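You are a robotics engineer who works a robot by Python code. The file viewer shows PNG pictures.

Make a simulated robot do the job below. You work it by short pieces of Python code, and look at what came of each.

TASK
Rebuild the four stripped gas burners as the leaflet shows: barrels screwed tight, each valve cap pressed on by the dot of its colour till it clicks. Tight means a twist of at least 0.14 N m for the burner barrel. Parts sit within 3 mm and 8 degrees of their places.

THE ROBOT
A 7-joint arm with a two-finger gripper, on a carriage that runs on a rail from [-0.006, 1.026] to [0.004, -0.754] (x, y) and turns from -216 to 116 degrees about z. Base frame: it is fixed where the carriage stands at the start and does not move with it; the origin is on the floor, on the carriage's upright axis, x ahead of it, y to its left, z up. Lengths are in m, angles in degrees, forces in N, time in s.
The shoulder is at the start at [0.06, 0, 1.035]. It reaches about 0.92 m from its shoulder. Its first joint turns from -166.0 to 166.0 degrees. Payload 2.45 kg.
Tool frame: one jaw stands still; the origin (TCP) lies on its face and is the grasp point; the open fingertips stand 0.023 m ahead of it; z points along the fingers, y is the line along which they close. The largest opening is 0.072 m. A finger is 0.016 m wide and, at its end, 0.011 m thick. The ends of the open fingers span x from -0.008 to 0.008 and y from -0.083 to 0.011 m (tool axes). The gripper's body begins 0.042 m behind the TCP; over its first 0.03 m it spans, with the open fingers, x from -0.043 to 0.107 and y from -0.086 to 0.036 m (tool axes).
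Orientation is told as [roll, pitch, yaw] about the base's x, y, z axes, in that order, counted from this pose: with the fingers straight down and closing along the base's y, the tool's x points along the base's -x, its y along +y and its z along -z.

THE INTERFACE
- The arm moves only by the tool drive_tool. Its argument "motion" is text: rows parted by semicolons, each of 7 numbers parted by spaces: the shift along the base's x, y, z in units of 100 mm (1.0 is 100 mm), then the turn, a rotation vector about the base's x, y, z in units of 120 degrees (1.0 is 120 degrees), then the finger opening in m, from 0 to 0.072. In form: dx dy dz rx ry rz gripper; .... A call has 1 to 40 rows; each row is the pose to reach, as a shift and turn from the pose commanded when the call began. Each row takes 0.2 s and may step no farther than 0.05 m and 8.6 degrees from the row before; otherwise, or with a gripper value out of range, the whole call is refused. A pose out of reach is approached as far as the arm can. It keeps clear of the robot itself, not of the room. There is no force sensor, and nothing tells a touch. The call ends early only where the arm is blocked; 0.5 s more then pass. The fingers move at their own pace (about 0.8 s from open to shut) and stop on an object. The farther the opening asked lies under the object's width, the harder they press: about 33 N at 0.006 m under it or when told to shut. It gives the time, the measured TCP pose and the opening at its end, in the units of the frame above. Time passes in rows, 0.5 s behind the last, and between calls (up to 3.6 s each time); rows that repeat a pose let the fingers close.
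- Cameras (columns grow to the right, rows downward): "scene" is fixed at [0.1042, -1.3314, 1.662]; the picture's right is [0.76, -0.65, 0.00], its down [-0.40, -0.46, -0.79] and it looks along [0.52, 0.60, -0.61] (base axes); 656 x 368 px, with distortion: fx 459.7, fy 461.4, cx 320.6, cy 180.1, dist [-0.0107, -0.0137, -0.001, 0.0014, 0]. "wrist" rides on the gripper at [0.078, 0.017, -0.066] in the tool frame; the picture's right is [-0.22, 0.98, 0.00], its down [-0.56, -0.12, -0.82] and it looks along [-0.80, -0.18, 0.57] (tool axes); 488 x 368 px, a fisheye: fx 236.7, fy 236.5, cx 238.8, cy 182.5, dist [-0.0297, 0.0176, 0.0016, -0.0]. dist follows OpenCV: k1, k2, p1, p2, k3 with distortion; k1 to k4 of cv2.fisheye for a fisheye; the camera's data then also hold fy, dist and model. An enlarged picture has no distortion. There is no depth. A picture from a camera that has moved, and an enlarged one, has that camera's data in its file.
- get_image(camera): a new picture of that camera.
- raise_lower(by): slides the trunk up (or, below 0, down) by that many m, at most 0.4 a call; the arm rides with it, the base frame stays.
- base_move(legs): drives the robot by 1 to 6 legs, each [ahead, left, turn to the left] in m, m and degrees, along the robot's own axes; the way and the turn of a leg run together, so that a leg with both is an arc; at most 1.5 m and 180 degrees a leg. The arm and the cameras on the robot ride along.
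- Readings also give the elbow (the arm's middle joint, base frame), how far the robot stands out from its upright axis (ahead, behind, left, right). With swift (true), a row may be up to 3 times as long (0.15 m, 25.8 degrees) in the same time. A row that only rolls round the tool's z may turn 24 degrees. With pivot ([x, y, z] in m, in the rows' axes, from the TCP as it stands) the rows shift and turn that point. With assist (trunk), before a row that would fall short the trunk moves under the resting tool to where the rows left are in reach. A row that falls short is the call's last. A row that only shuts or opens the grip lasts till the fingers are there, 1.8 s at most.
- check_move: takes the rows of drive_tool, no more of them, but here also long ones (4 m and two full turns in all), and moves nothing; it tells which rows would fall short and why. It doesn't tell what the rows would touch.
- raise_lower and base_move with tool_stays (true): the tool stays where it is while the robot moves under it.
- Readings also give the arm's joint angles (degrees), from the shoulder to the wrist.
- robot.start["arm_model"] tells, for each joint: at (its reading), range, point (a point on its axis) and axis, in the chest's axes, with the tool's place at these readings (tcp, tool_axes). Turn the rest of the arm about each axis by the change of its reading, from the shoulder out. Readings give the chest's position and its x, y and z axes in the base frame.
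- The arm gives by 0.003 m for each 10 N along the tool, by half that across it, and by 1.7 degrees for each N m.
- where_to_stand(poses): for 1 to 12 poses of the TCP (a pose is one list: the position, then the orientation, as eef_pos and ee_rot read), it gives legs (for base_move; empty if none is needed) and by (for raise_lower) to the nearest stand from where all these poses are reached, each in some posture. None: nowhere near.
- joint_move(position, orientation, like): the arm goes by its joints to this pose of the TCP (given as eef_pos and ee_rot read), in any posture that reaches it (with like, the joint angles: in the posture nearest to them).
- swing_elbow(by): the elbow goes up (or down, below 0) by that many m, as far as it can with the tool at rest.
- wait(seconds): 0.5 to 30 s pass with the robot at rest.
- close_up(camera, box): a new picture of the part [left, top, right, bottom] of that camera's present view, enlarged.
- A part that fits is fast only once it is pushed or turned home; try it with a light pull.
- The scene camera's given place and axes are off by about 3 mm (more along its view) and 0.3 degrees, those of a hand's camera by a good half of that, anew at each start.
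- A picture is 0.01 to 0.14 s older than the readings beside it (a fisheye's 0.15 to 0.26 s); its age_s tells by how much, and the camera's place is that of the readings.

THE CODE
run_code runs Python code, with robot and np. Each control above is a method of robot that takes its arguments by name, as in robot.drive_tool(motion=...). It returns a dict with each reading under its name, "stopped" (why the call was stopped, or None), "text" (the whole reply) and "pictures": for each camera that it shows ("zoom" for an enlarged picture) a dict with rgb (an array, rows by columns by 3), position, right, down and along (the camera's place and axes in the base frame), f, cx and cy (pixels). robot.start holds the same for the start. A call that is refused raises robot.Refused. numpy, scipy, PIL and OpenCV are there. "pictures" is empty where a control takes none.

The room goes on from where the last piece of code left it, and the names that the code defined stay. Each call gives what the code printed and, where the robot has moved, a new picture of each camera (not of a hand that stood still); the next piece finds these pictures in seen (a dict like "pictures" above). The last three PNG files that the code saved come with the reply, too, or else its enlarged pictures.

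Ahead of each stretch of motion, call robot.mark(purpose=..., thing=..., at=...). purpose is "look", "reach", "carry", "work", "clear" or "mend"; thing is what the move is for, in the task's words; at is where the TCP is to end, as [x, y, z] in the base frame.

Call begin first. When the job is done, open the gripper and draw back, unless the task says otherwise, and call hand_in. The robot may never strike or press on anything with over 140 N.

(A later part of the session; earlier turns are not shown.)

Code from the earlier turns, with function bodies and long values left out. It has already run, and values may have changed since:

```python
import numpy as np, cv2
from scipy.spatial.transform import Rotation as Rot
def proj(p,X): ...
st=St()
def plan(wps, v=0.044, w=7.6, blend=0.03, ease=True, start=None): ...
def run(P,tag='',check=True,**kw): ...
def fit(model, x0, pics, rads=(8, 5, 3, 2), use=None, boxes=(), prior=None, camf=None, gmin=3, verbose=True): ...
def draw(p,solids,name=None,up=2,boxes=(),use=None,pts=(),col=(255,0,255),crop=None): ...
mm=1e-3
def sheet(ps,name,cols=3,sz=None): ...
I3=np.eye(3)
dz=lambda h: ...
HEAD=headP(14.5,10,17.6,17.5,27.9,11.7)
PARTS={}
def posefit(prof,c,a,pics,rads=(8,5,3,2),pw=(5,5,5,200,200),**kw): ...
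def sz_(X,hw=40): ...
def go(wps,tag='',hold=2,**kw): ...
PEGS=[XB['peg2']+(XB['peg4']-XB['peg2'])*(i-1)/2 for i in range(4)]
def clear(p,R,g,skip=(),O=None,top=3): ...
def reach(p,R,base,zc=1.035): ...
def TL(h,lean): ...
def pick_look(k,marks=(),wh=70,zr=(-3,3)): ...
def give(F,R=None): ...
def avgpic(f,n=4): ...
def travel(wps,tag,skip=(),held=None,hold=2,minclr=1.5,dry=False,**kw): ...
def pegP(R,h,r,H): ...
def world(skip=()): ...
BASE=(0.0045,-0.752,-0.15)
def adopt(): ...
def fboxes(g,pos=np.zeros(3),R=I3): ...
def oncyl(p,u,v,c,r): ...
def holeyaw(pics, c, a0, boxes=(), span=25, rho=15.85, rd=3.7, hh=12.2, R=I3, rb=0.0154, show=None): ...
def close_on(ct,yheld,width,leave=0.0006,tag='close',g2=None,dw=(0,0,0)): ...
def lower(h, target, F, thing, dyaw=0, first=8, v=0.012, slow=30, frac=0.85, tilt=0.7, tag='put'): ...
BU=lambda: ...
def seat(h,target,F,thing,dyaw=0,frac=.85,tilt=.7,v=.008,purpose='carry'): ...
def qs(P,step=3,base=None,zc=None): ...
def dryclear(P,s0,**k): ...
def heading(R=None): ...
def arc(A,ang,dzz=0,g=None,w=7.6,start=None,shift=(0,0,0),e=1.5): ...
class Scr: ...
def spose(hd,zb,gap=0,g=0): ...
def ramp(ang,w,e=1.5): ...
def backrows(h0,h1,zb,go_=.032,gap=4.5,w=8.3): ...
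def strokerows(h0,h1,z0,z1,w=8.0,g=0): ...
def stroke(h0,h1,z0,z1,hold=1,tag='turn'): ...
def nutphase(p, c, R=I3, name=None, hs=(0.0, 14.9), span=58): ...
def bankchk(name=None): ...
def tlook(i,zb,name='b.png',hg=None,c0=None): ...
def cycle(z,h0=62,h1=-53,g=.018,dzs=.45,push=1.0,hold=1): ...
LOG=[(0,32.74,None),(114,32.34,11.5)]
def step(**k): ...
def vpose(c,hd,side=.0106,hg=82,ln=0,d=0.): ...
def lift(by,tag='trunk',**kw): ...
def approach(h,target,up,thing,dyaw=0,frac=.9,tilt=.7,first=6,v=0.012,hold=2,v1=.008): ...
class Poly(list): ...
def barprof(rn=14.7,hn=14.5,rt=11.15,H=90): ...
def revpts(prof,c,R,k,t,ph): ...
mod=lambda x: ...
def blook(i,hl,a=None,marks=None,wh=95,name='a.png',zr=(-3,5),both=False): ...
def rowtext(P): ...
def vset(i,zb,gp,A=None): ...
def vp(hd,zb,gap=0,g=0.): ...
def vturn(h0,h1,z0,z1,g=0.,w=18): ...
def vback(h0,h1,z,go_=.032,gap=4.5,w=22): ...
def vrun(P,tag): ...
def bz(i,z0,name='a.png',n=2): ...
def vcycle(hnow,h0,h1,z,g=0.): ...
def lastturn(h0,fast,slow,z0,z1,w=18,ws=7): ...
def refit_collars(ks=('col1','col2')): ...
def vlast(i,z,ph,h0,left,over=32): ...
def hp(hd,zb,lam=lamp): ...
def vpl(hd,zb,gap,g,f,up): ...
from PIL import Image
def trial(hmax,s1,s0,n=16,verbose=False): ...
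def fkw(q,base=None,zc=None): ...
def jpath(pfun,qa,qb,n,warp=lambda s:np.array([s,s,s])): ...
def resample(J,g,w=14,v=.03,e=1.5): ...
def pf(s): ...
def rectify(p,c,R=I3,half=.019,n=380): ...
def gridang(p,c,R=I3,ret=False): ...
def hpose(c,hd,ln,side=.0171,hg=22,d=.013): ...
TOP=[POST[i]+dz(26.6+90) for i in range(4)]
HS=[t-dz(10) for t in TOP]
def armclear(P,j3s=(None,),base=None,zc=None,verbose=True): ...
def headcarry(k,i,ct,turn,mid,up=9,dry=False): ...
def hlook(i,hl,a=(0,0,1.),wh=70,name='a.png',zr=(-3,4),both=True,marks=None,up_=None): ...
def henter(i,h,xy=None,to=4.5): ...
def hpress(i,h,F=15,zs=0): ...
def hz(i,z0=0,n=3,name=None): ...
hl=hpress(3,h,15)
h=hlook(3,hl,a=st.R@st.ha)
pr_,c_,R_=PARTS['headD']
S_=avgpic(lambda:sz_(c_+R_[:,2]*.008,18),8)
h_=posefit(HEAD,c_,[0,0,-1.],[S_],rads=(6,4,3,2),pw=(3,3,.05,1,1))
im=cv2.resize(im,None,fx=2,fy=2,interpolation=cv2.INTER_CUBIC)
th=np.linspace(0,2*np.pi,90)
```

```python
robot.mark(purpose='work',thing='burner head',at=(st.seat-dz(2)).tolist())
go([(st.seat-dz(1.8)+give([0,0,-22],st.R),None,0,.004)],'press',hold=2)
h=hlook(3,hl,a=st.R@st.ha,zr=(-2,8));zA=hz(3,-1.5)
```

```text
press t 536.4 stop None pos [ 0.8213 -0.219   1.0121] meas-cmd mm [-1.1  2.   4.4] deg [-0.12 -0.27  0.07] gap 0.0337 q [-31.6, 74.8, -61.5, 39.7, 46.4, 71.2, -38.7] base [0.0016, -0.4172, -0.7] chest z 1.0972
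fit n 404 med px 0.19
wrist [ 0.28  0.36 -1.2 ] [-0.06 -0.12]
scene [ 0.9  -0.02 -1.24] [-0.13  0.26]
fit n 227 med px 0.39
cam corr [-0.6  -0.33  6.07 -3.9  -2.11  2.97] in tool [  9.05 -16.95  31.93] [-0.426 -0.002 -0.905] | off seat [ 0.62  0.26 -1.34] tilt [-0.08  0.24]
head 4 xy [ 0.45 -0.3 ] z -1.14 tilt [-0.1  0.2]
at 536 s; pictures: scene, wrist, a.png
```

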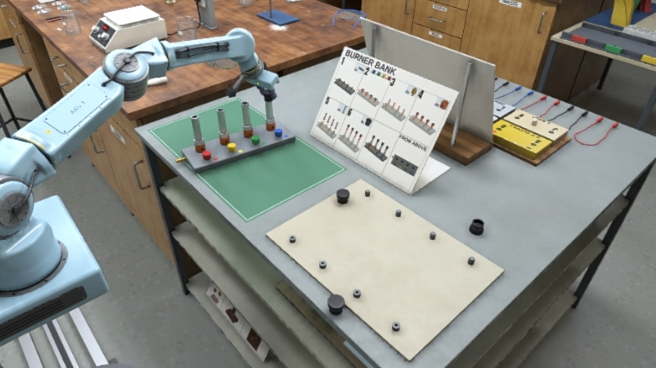

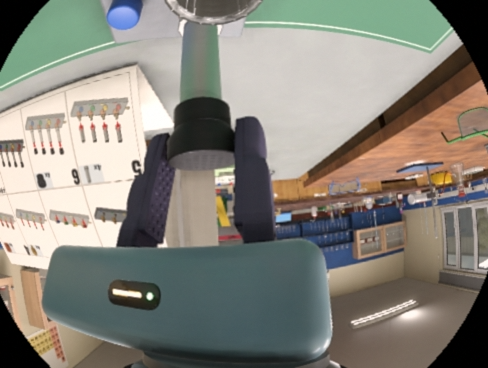

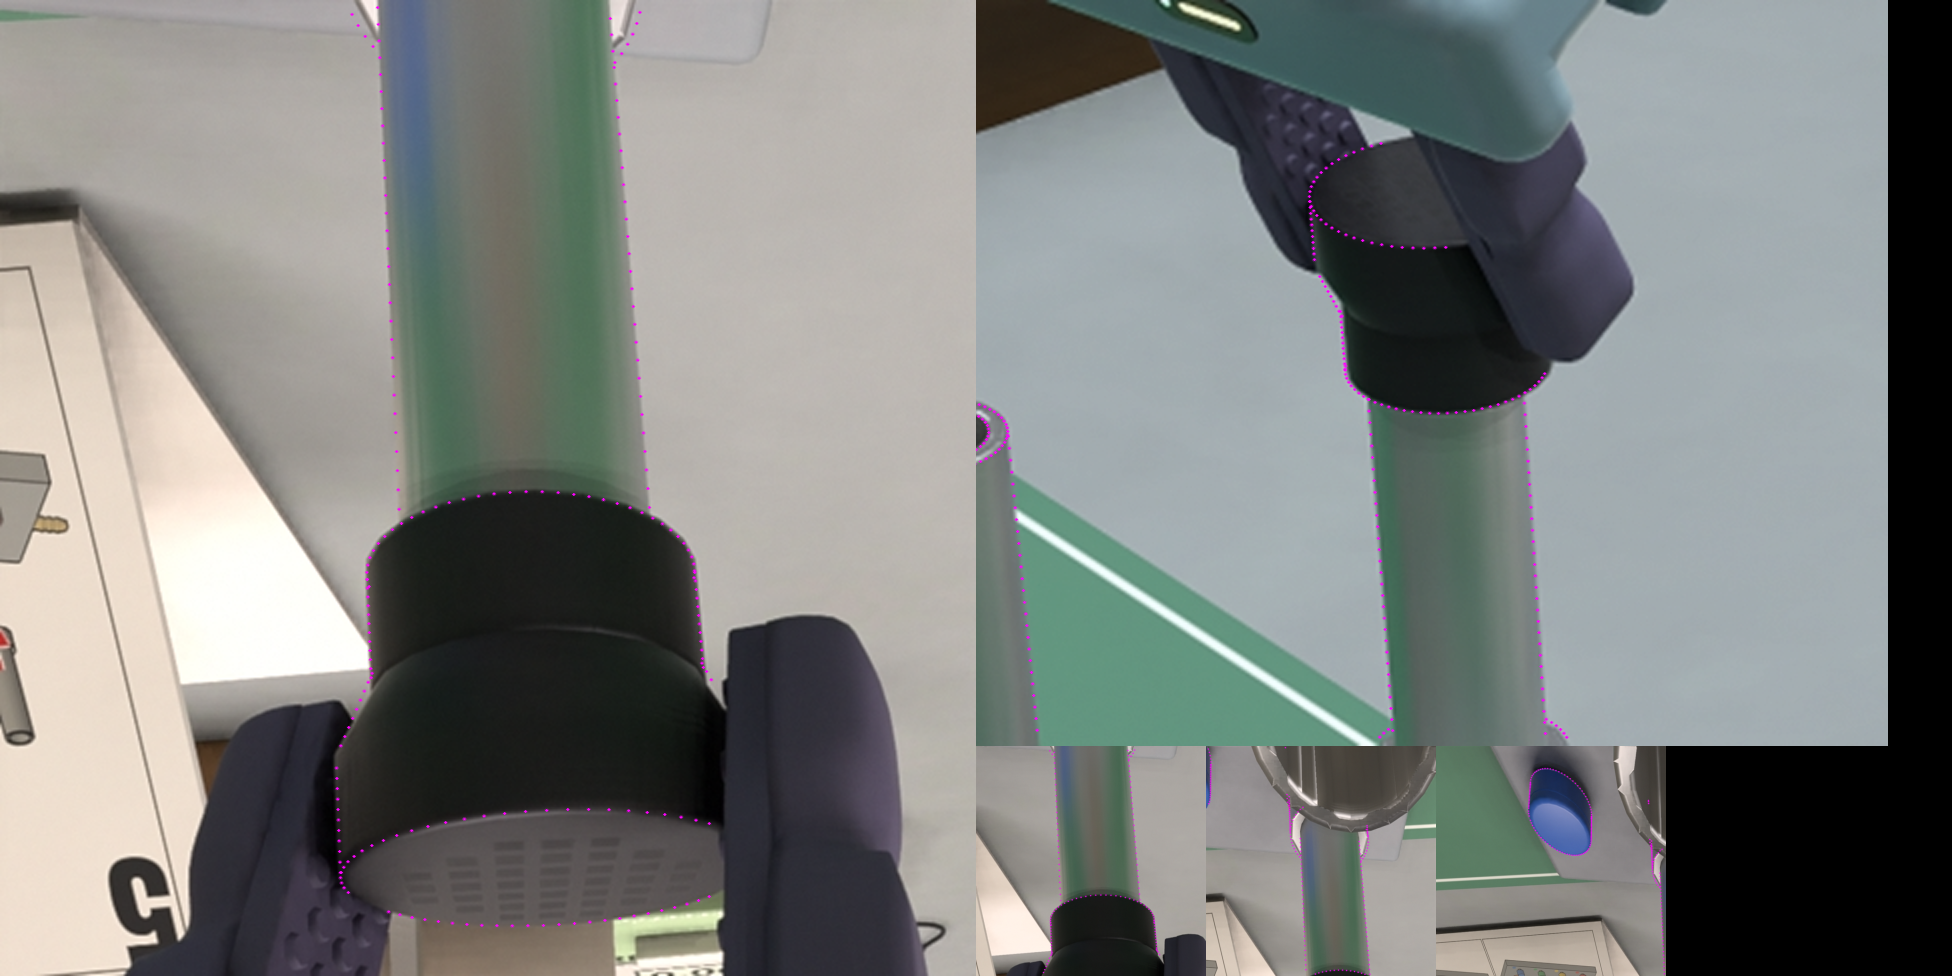

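```python
st.seat=st.seat-dz(1.4)
robot.mark(purpose='work',thing='burner head',at=st.seat.tolist())
go([(st.seat+dz(2.8),None,0,.006)],'pull',hold=2)
h=hlook(3,hl,a=st.R@st.ha,zr=(-5,3));zA=hz(3,0)
```

```text
pull t 537.7 stop None pos [ 0.8214 -0.2203  1.017 ] meas-cmd mm [0.3 0.9 0.1] deg [-0.25  0.31 -0.13] gap 0.0337 q [-31.4, 74.4, -61.5, 39.4, 45.8, 72.1, -38.7] base [0.0015, -0.4172, -0.7] chest z 1.0971
fit n 480 med px 0.18
wrist [-0.69  0.07  2.9 ] [ 0.06 -0.18]
scene [ 0.3  -0.46  3.19] [0.15 0.35]
fit n 200 med px 0.39
cam corr [-0.2  -0.24  1.12 -2.46 -0.71  1.24] in tool [  9.15 -16.85  31.82] [-0.426 -0.008 -0.905] | off seat [-0.47  0.04  2.8 ] tilt [ 0.09 -0.19]
head 4 xy [ 0.2  -0.13] z 0.39 tilt [-0.  -0.2]
at 538 s; pictures: scene, wrist, a.png
```

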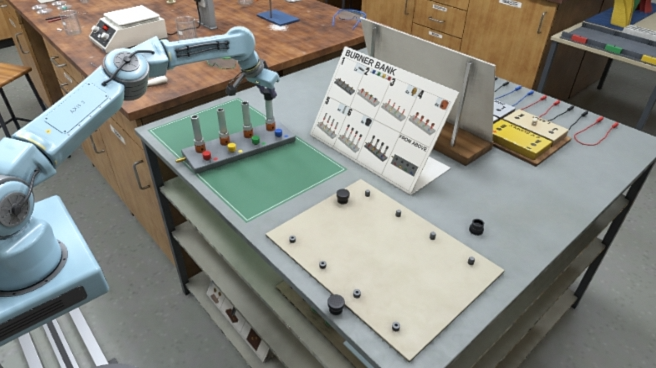

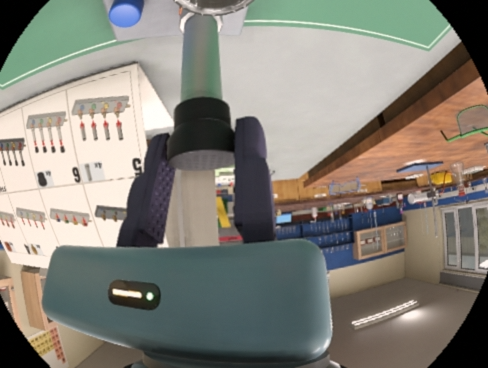

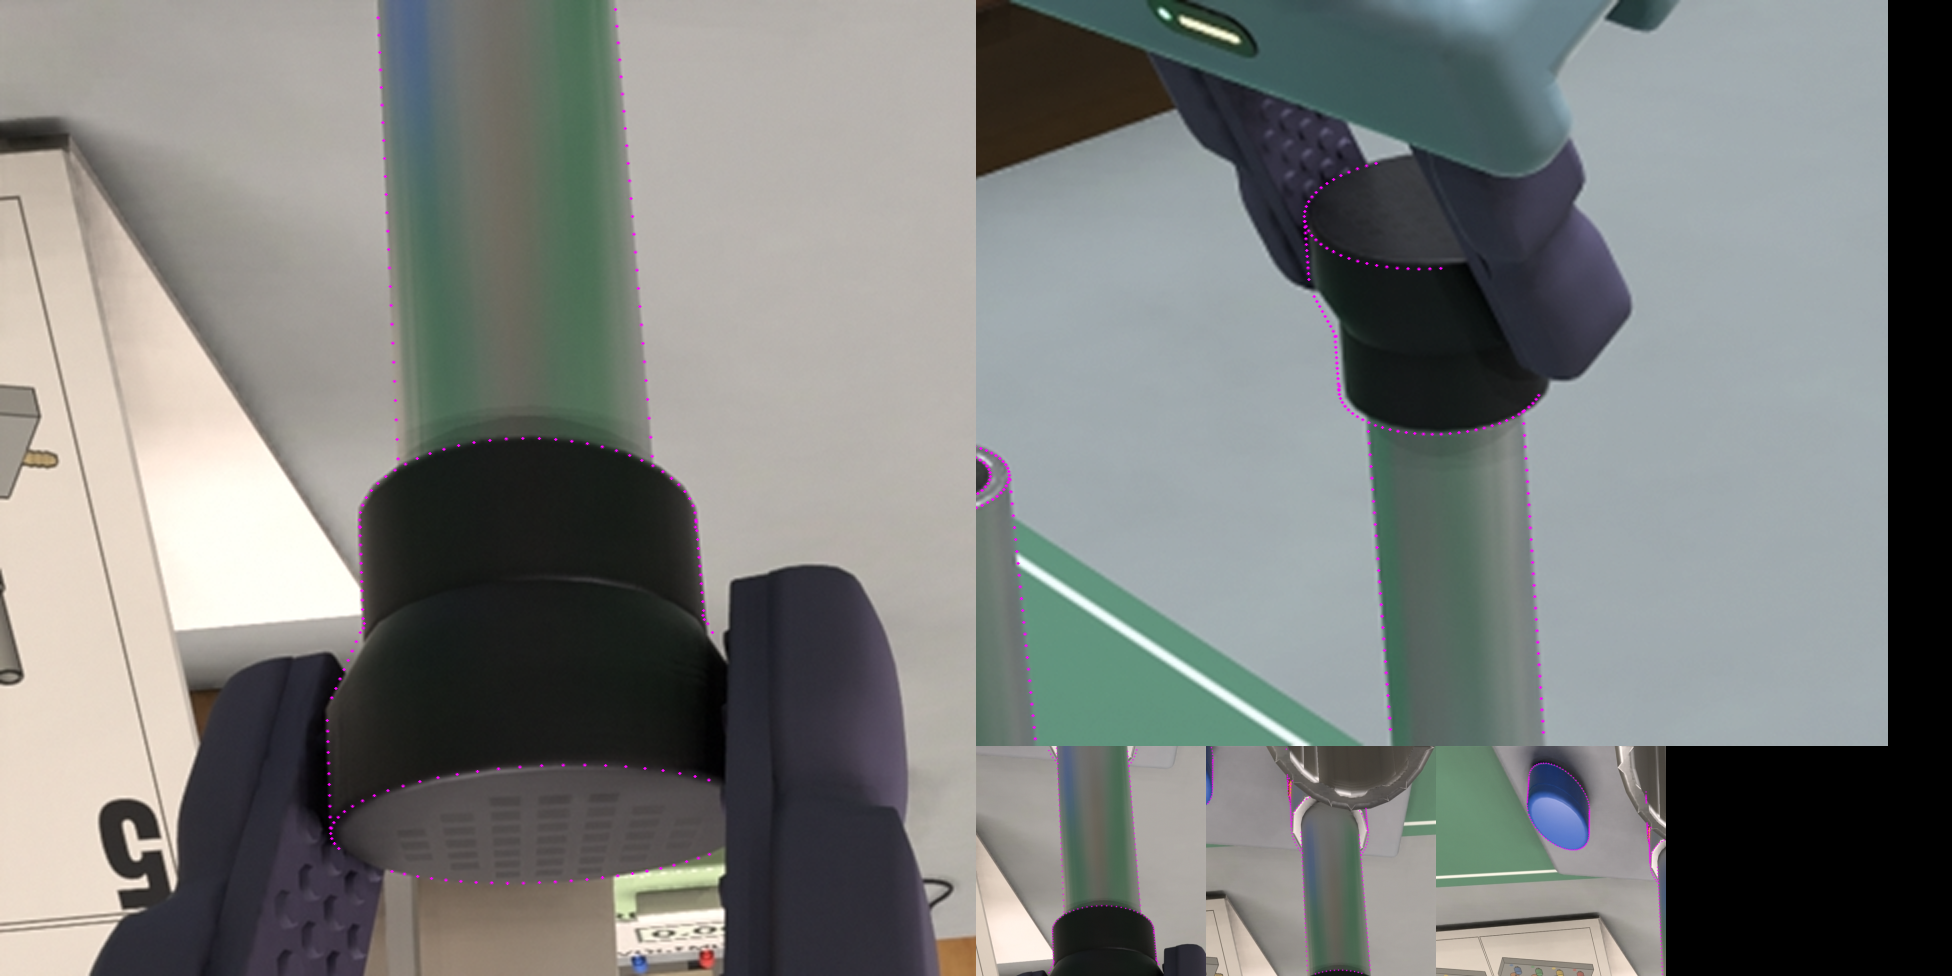

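```python
S_=avgpic(lambda:sz_(c_+R_[:,2]*.008,14),24)
g_=np.asarray(S_['rgb'],float).mean(2);im=np.clip((np.log(g_+2)-np.log(5))/(np.log(70)-np.log(5))*255,0,255).astype('uint8');im=cv2.resize(np.repeat(im[...,None],3,2),None,fx=2,fy=2,interpolation=cv2.INTER_CUBIC)
# unrolled far wall
az=np.radians(np.linspace(-20,110,520));dp=np.linspace(-2,15,340)
A_,D_=np.meshgrid(az,dp);X_=h_[1]+np.stack([.0117*np.cos(A_),.0117*np.sin(A_),-D_*mm],-1);uv=proj(S_,X_)
un=cv2.remap(g_.astype('float32'),uv[...,0].astype('float32'),uv[...,1].astype('float32'),cv2.INTER_CUBIC)
un=np.clip((np.log(np.maximum(un,0)+2)-np.log(5))/(np.log(70)-np.log(5))*255,0,255).astype('uint8');un=cv2.resize(np.repeat(un[...,None],3,2),None,fx=2.5,fy=2,interpolation=cv2.INTER_CUBIC)
for d_ in(0,10,11,12,13):
    y_=int((d_+2)/17*680);un[y_,::6]=(255,0,0);cv2.putText(un,str(d_),(5,y_-2),0,.6,(255,255,0),1)
sheet([im,un],'a.png',1)
L1=avgpic(lambda:robot.close_up(camera='scene',box=[312,52,422,114])['pictures']['zoom'],6);L2=avgpic(lambda:robot.close_up(camera='scene',box=[308,100,418,162])['pictures']['zoom'],6)
sheet([cv2.resize(x['rgb'],None,fx=2,fy=2,interpolation=cv2.INTER_CUBIC) for x in(L1,L2)],'b.png',1)
```

```text
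at 538 s; pictures: a.png, b.png
```

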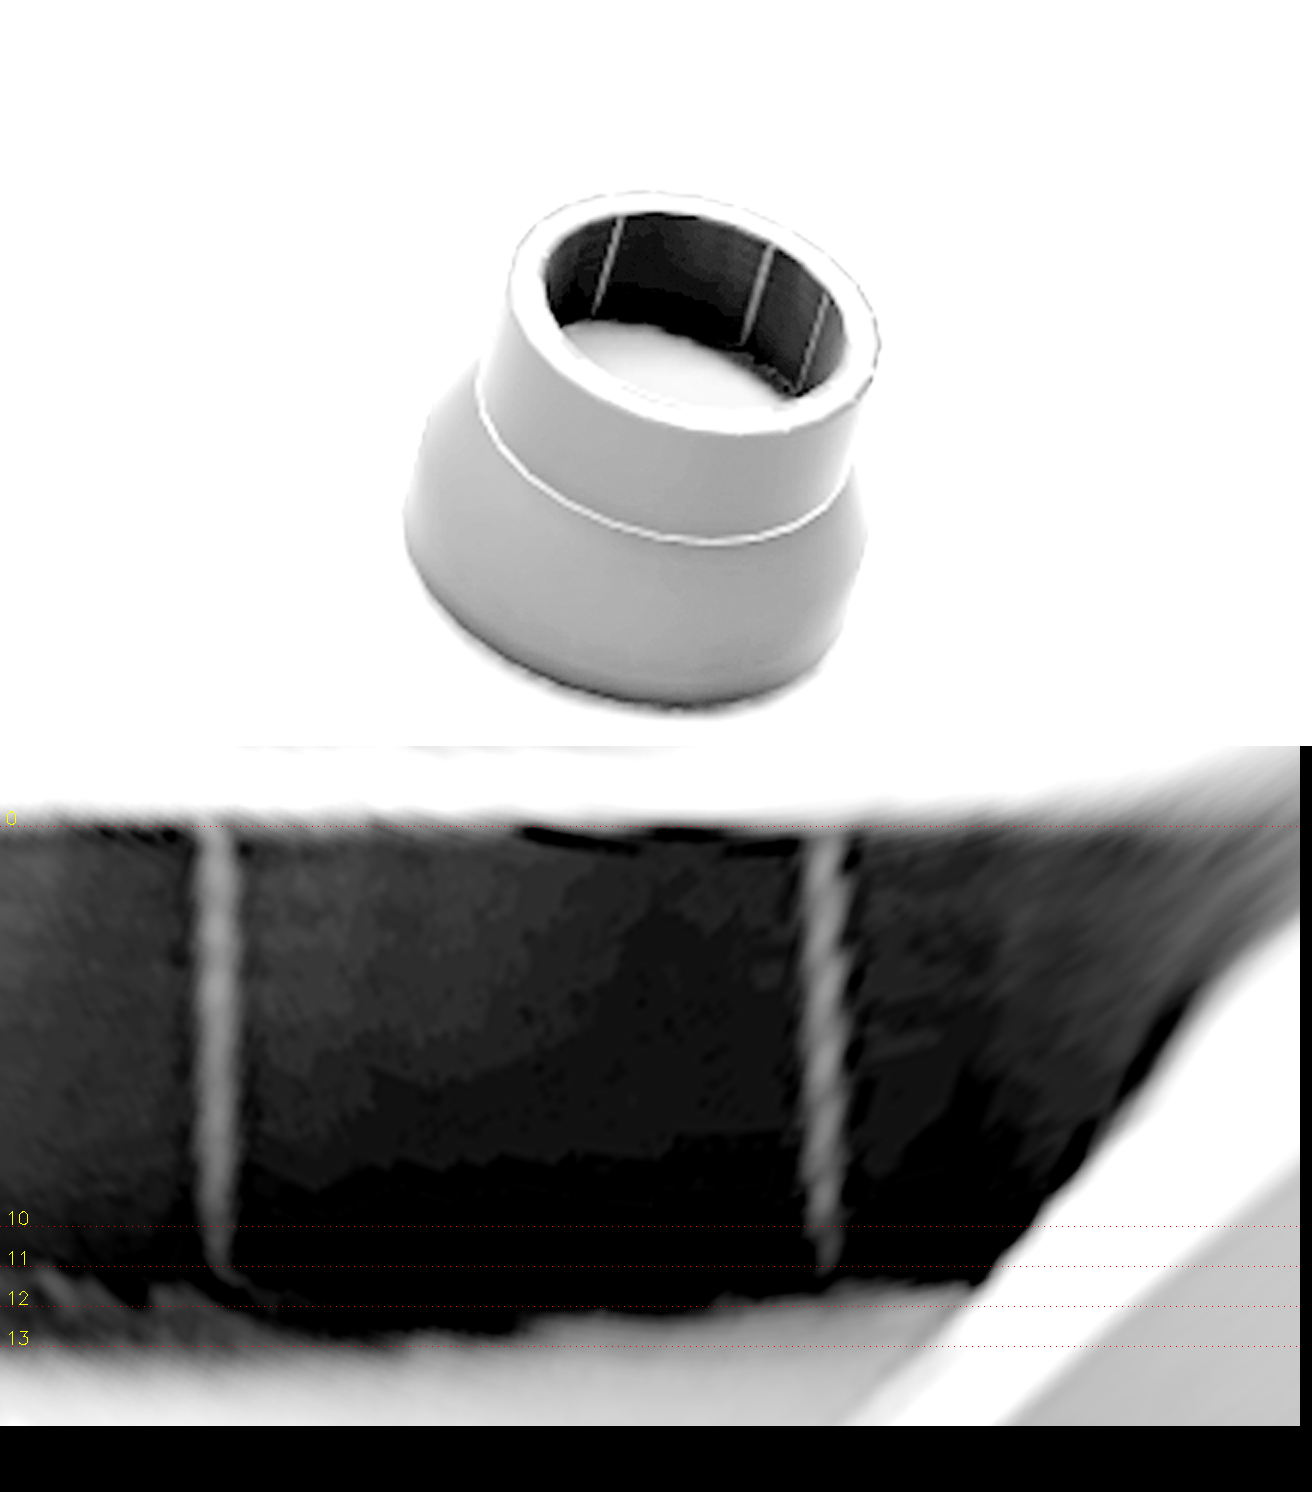

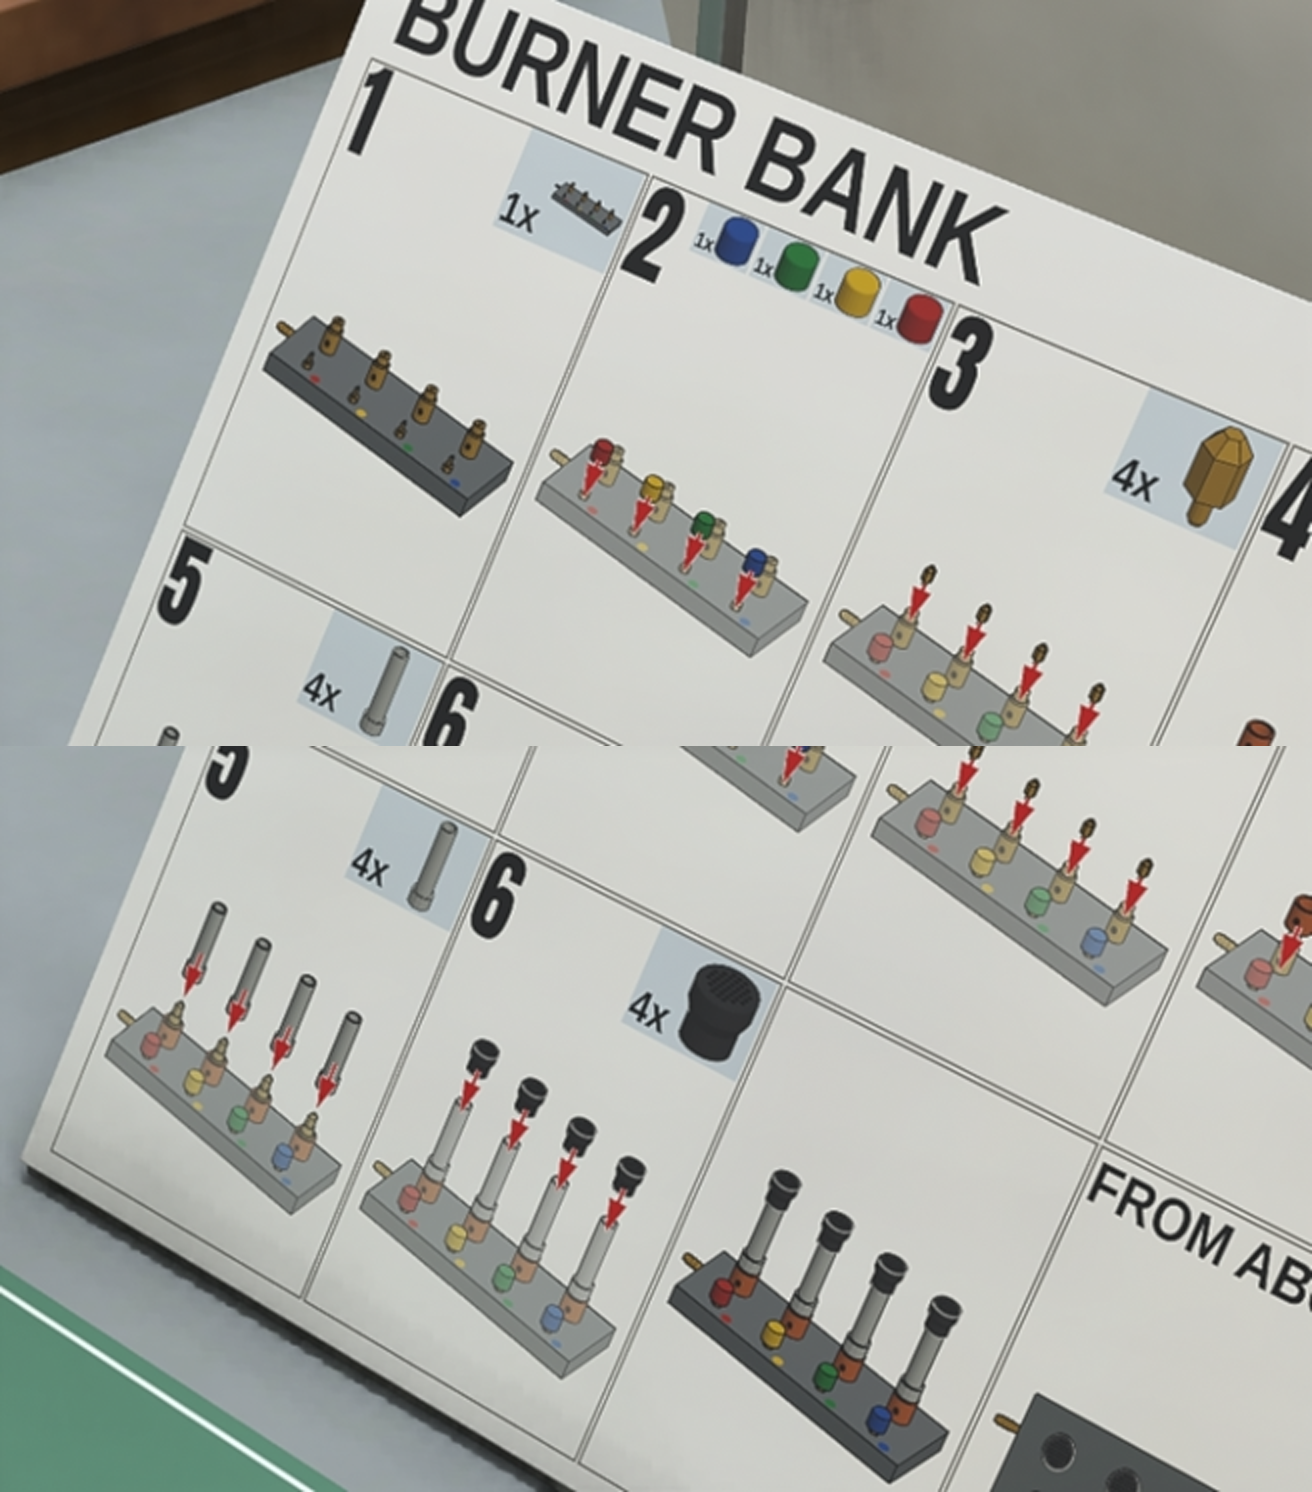

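```python
HS=[t-dz(11.25) for t in TOP]
adopt();off=h[1]-HS[3];ps=st.p-np.r_[off[:2]*.3,off[2]];st.seat=ps
robot.mark(purpose='work',thing='burner head',at=ps.tolist())
run([(ps+dz(1.5),st.R,0),(ps-dz(1.2),st.R,0),(ps-dz(1.2),st.R,0)],'seat')
zA=hz(3,0)
def hrelease(i,g=.046):
    ps=st.seat;robot.mark(purpose='clear',thing='burner head',at=(ps+st.R[:,1]*.004).tolist())
    PARTS['head%d'%(i+1)]=(HEAD,HS[i].copy(),I3)
    return [(st.p,st.R,g),(ps+st.R[:,1]*.004+dz(.5),st.R,g)]
assert abs(zA)<.5
P0=hrelease(3)
cB=PARTS['headB'][1];pB,RB=hpose(cB,-2,19,side=.0226);print(reach(pB,RB,BASE,1.097),reach(*hpose(HS[2]+dz(30),3.4,19),BASE,1.097))
s_=P0[-1];W=[(s_[0]-s_[1][:,2]*.03+dz(12),s_[1],.048,.02),(np.array([.79,-.36,1.05]),TL(8,23),.048),(pB-RB[:,2]*.06,RB,.048),(pB,RB,.048,.02)]
P=plan(W,start=s_,blend=.04);P+=[P[-1]]*3
print(len(P),dryclear(P,s_));print([clear(*x,top=1)[0] for x in P[:6]]);print(robot.check_move(motion=rowtext(P0+P))['text'])
```

```text
seat t 538.4 stop None pos [ 0.8209 -0.2197  1.0136] meas-cmd mm [-0.2  1.8  0.8] deg [-0.1   0.04  0.12] gap 0.0337 q [-31.5, 74.7, -61.2, 39.8, 46.1, 71.4, -38.7] base [0.0015, -0.4172, -0.7] chest z 1.0972
head 4 xy [ 0.52 -0.35] z -0.22 tilt [-0.   0.4]
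0.6815 0.669
19 [(3.3, 'F:head4', 0), (4.9, 'F:headB', 14), (9.9, 'F:bar4', 0), (10.1, 'F:board', 15), (18.1, 'F:table', 15), (33.2, 'B:bar2', 0)]
[(3.3, 'F:head4'), (6.4, 'F:head4'), (20.0, 'F:head4'), (28.6, 'F:head4'), (60.1, 'F:head4'), (98.9, 'F:head4')]
every row is in reach
at 538 s; pictures: scene, wrist, 1715_zoom.png, 1716_zoom.png, 1717_zoom.png
```

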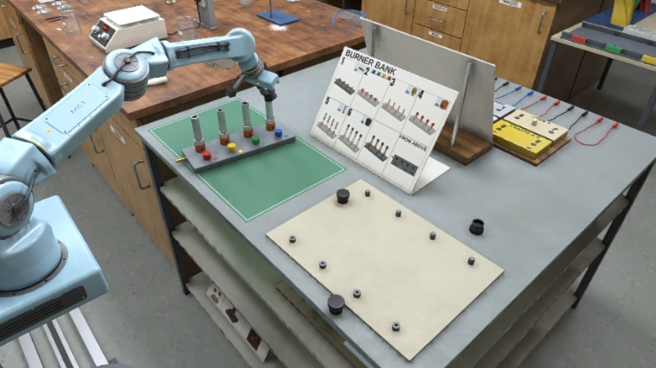

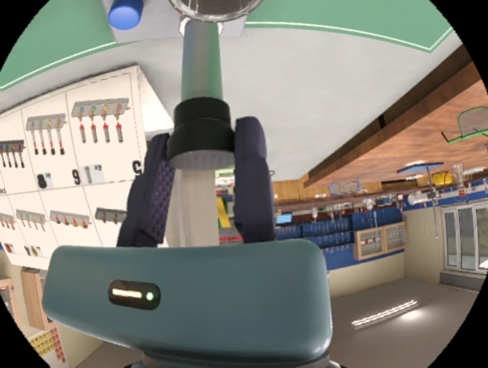

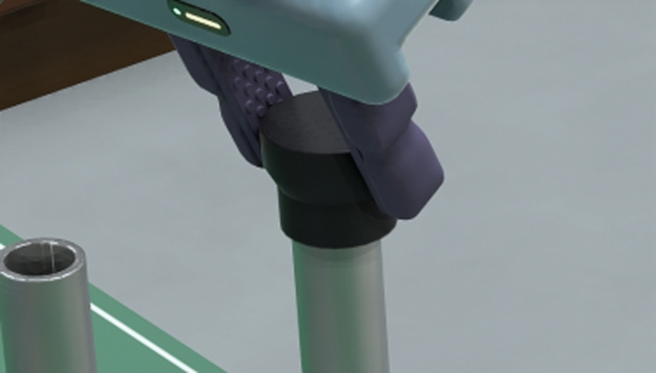

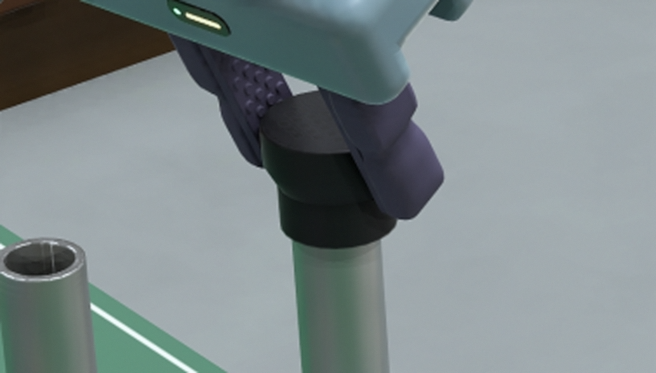

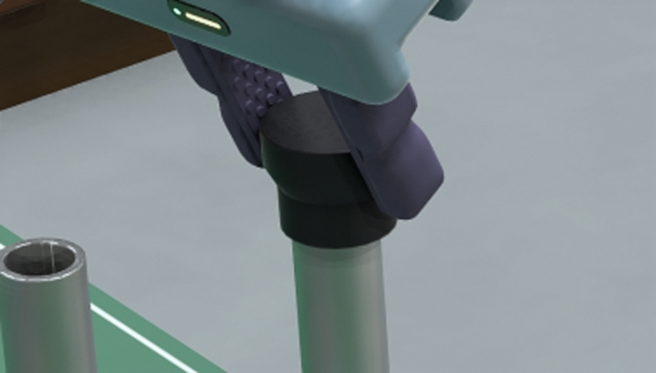

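```python
pB,RB=hpose(cB,-2,19,side=.0232)
W[-2:]=[(pB-RB[:,2]*.06,RB,.049),(pB,RB,.049,.02)]
run(P0,'let go')
robot.mark(purpose='reach',thing='burner head',at=pB.tolist())
travel(W,'to headB',hold=3,blend=.04)
hz(3,0);S_=avgpic(lambda:sz_(HS[3]+dz(16),24),5);gridang(S_,HS[3]+dz(27.9));Image.fromarray(S_['rgb']).save('b.png')
ct=pick_look('headB',marks=[PEGS[0]+dz(5),PEGS[1]+dz(5)],wh=80)
```

```text
let go t 539.6 stop None pos [ 0.8203 -0.2161  1.0134] meas-cmd mm [ 0.1  1.5 -1.1] deg [-0.1   0.04  0.12] gap 0.0461 q [-32.0, 74.5, -61.2, 40.1, 46.0, 71.2, -38.5] base [0.0016, -0.4172, -0.7] chest z 1.0971
19 rows; clear [(3.3, 'F:head4', 0), (5.5, 'F:headB', 14), (9.9, 'F:bar4', 0), (10.1, 'F:board', 15), (18.1, 'F:table', 15), (33.2, 'B:bar2', 0)]
to headB t 543.5 stop None pos [ 0.7719 -0.6188  0.893 ] meas-cmd mm [-1.3  2.  -1. ] deg [0.1  0.3  0.33] gap 0.0478 q [-4.2, 78.0, -54.6, 55.9, 55.3, 65.6, -65.8] base [0.0016, -0.4172, -0.7] chest z 1.0975
head 4 xy [ 0.85 -0.61] z -0.44 tilt [ 0.4 -0.1]
grid 81.5 period 3.5 peak/median 33 off bank -0.4
fit n 435 med px 0.36
cam corr [ 0.12 -0.27 -0.95  1.04 -3.64 10.82] base in tool [  7.74 -24.08  32.92]
at 544 s; pictures: scene, wrist, b.png, a.png
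```

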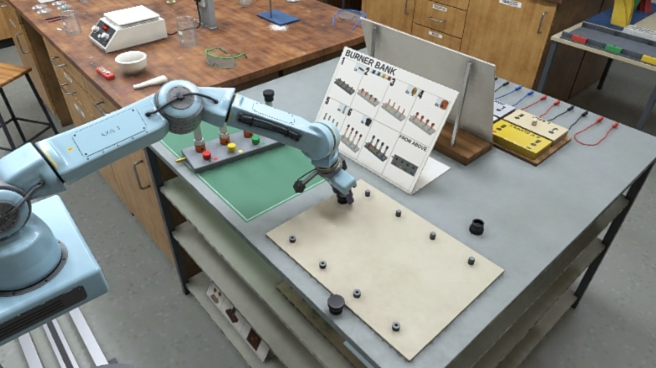

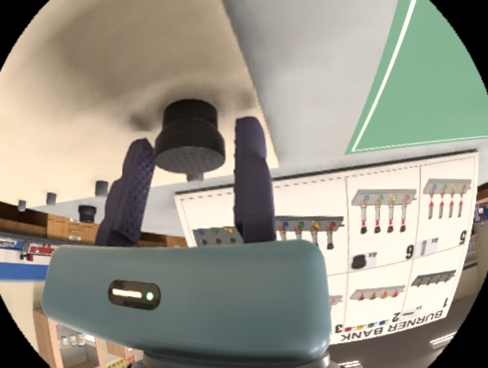

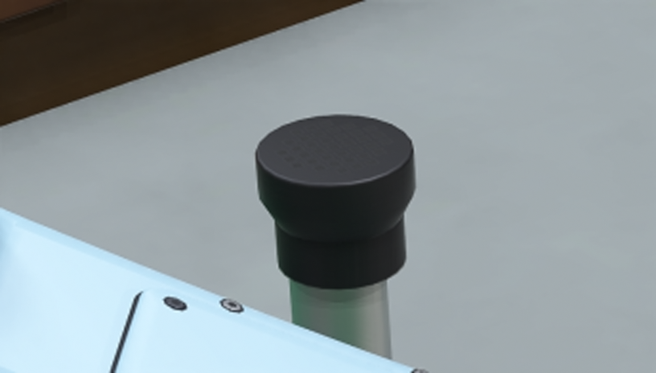

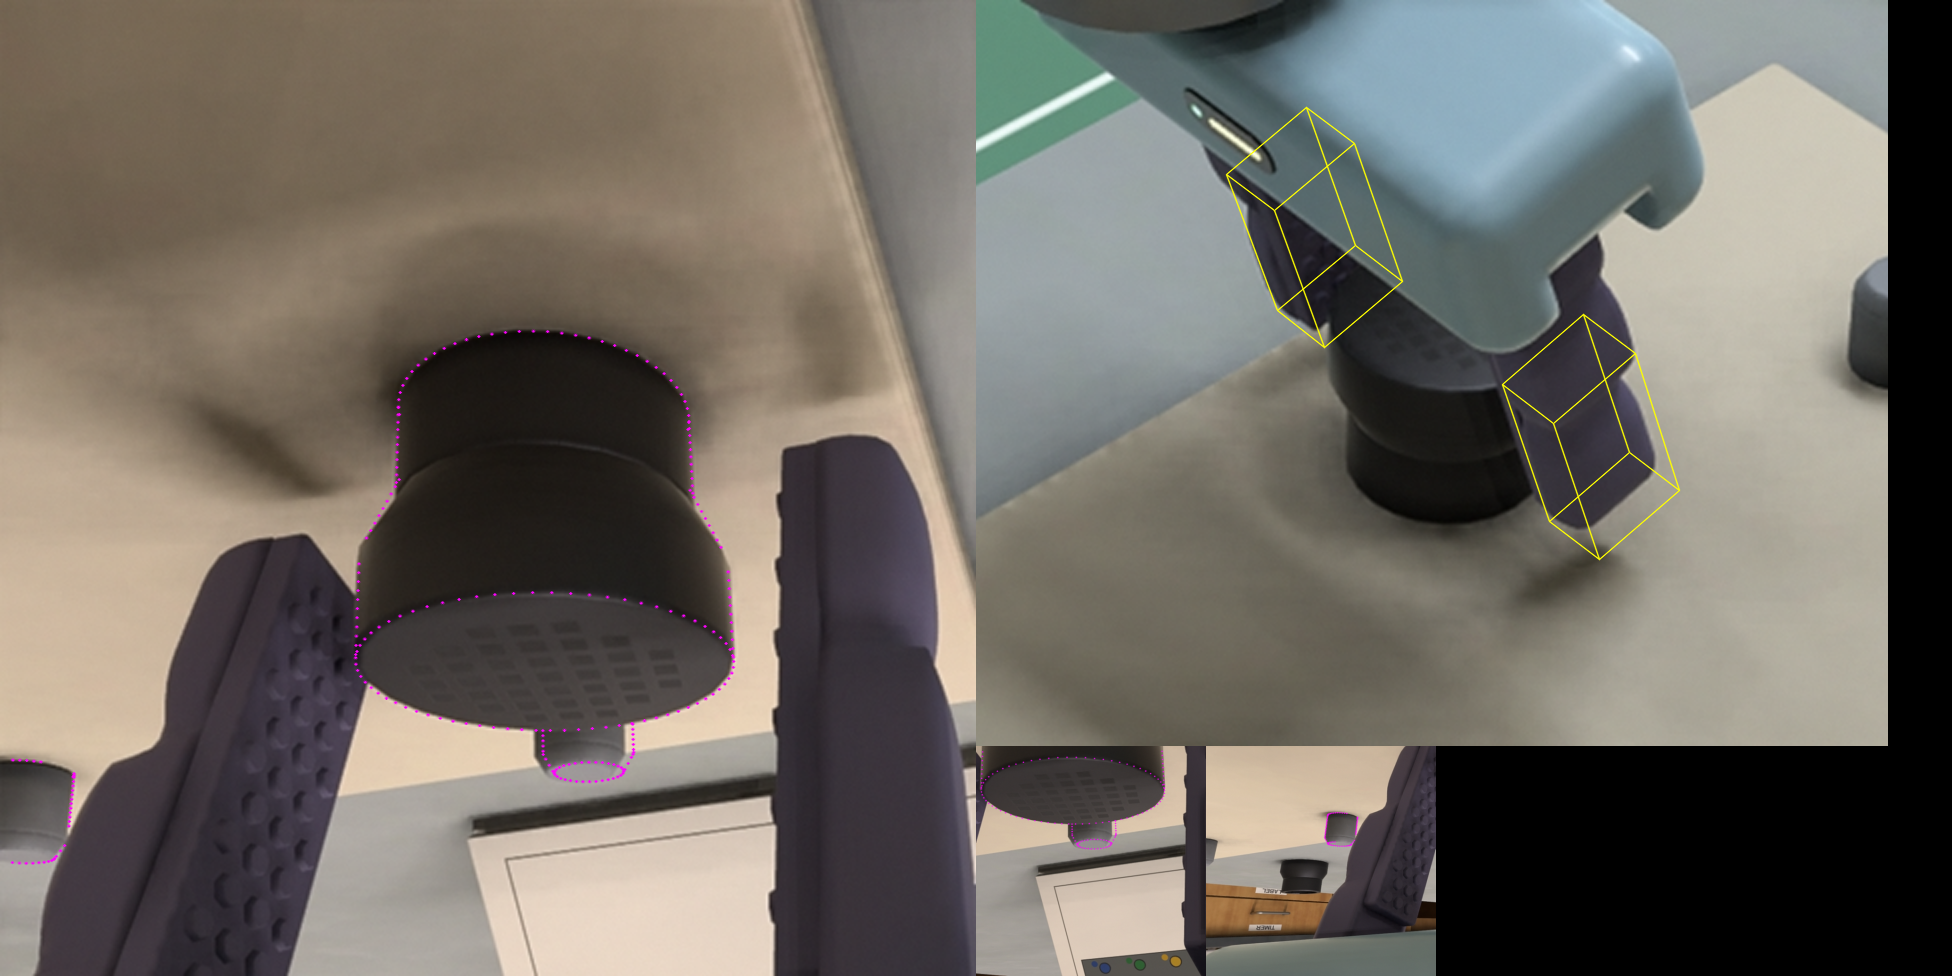

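```python
hcB=headcarry('B',2,ct,5.0,[((.77,-.595,.97),.1),((.75,-.31,1.06),.85)])
h=hlook(2,hcB)
```

```text
close t 544.6 stop None pos [ 0.7725 -0.6258  0.892 ] meas-cmd mm [-0.4  1.3 -2. ] deg [0.01 0.3  0.2 ] gap 0.034 q [-3.4, 78.2, -54.4, 55.2, 55.1, 65.8, -66.0] base [0.0015, -0.4172, -0.7] chest z 1.0975
18 rows; clear [(1.8, 'H:board', 0), (9.4, 'H:bar3', 14), (9.8, 'H:table', 0), (11.1, 'F:board', 0), (19.1, 'F:bar3', 14), (19.1, 'F:table', 0)]
carry t 548.3 stop None pos [ 0.7472 -0.2069  1.0337] meas-cmd mm [ 0.4  1.7 -1.7] deg [-0.39  0.18  0.37] gap 0.034 q [-44.5, 68.6, -66.8, 60.6, 43.4, 75.0, -36.2] base [0.0015, -0.4172, -0.7] chest z 1.097
fit n 1806 med px 0.3
wrist [ 0.11  0.98 20.66] [-0.24 -0.01]
scene [ 0.92  0.7  20.13] [0.1  0.25]
fit n 213 med px 0.41
cam corr [ 0.27  0.56 -0.9  -6.33  2.42  5.06] in tool [  6.94 -17.09  32.37] [-0.327 -0.003 -0.945] | off seat [ 0.82  0.66 20.07] tilt [0.22 0.21]
at 548 s; pictures: scene, wrist, a.png
```

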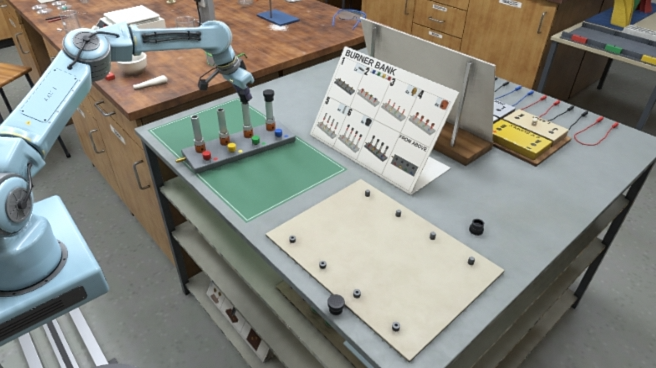

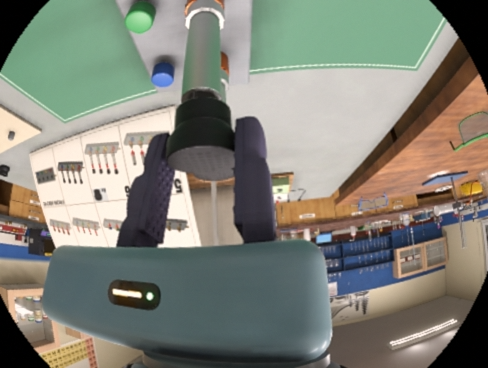

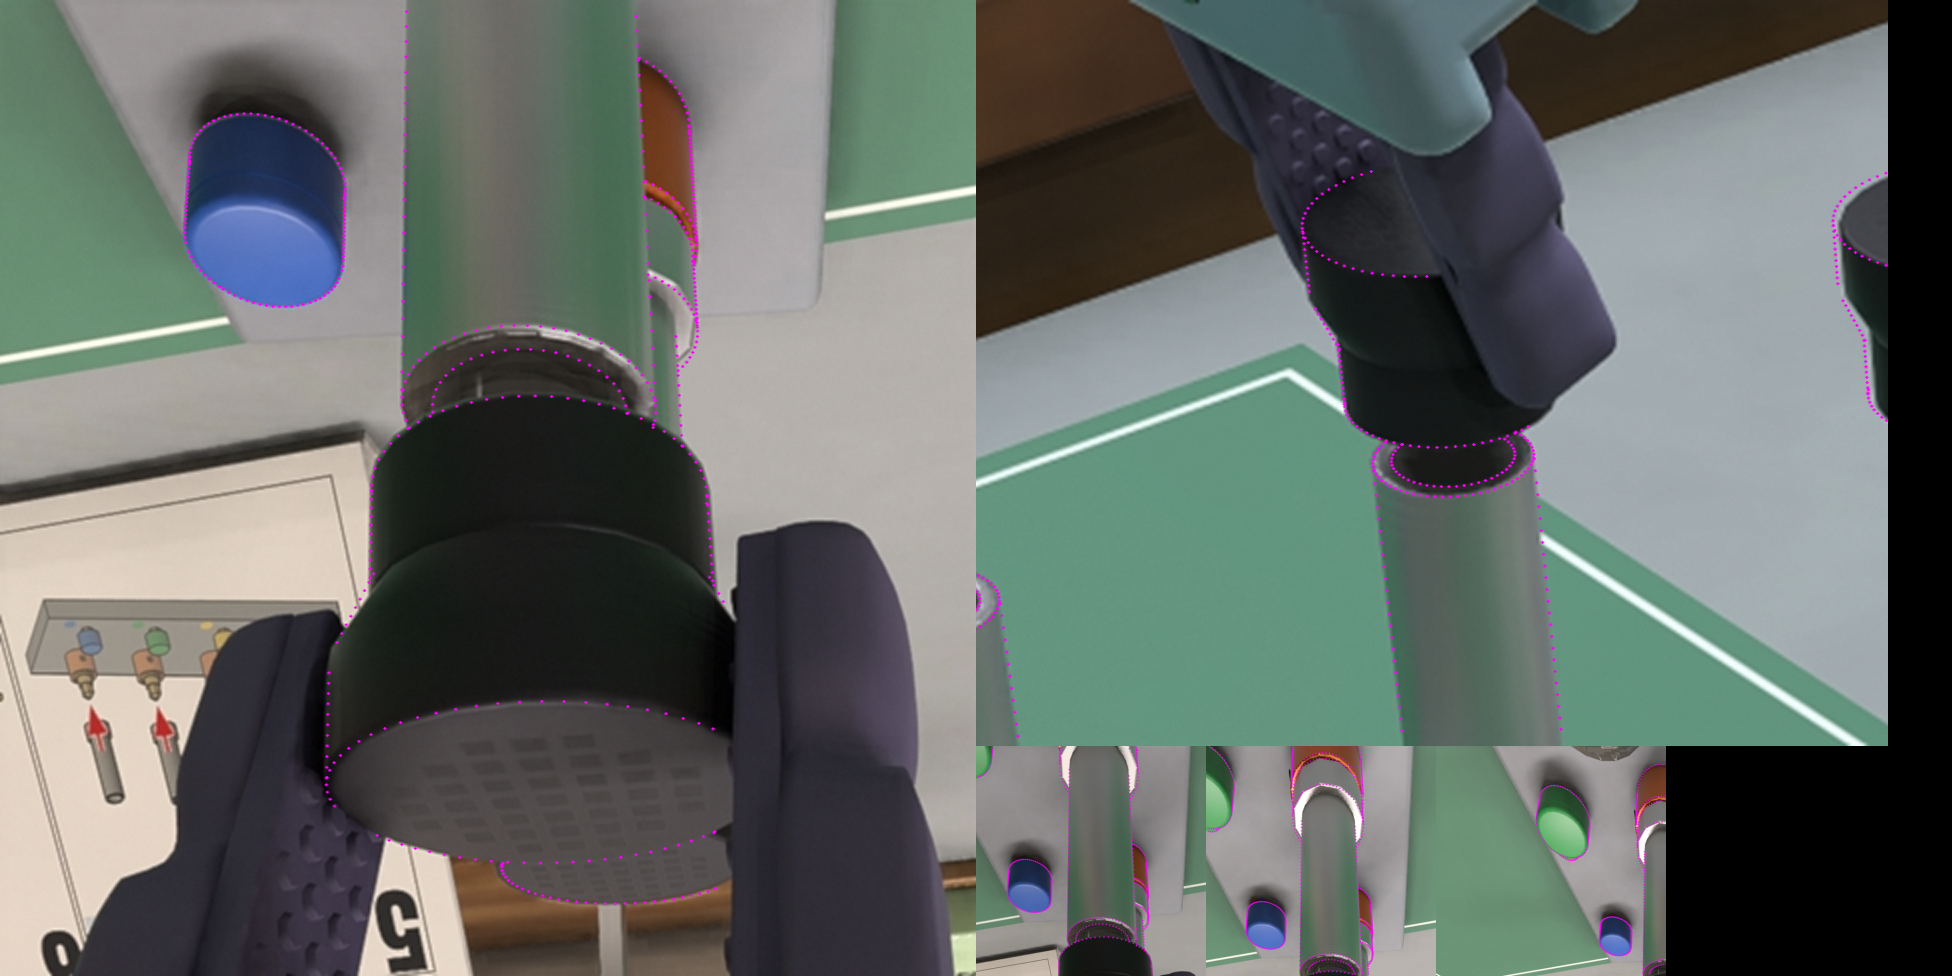

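```python
h=(h[0],np.r_[HS[2][:2]+np.array([.55,.85])*mm,h[1][2]],h[2])
hl=approach(h,HS[2],13.2,'burner head',frac=.9,tilt=.4,first=4,v=.006,hold=3,v1=.006)
h=hlook(2,st.hc,a=st.R@st.ha)
```

```text
approach t 549.6 stop None pos [ 0.7475 -0.208   1.0261] meas-cmd mm [ 1.   0.9 -1.5] deg [-0.38  0.27  0.2 ] gap 0.034 q [-44.5, 68.9, -66.4, 61.3, 44.0, 74.1, -36.4] base [0.0015, -0.4172, -0.7] chest z 1.097
fit n 1546 med px 0.29
wrist [ 0.11 -0.78 13.97] [-0.04 -0.18]
scene [ 0.75 -1.24 13.74] [0.29 0.03]
fit n 220 med px 0.37
cam corr [ 0.28 -0.8   0.36 -8.09  1.65  4.86] in tool [  6.83 -17.17  32.41] [-0.322 -0.007 -0.947] | off seat [ 0.78 -1.11 13.69] tilt [-0.17 -0.02]
at 550 s; pictures: scene, wrist, a.png
```

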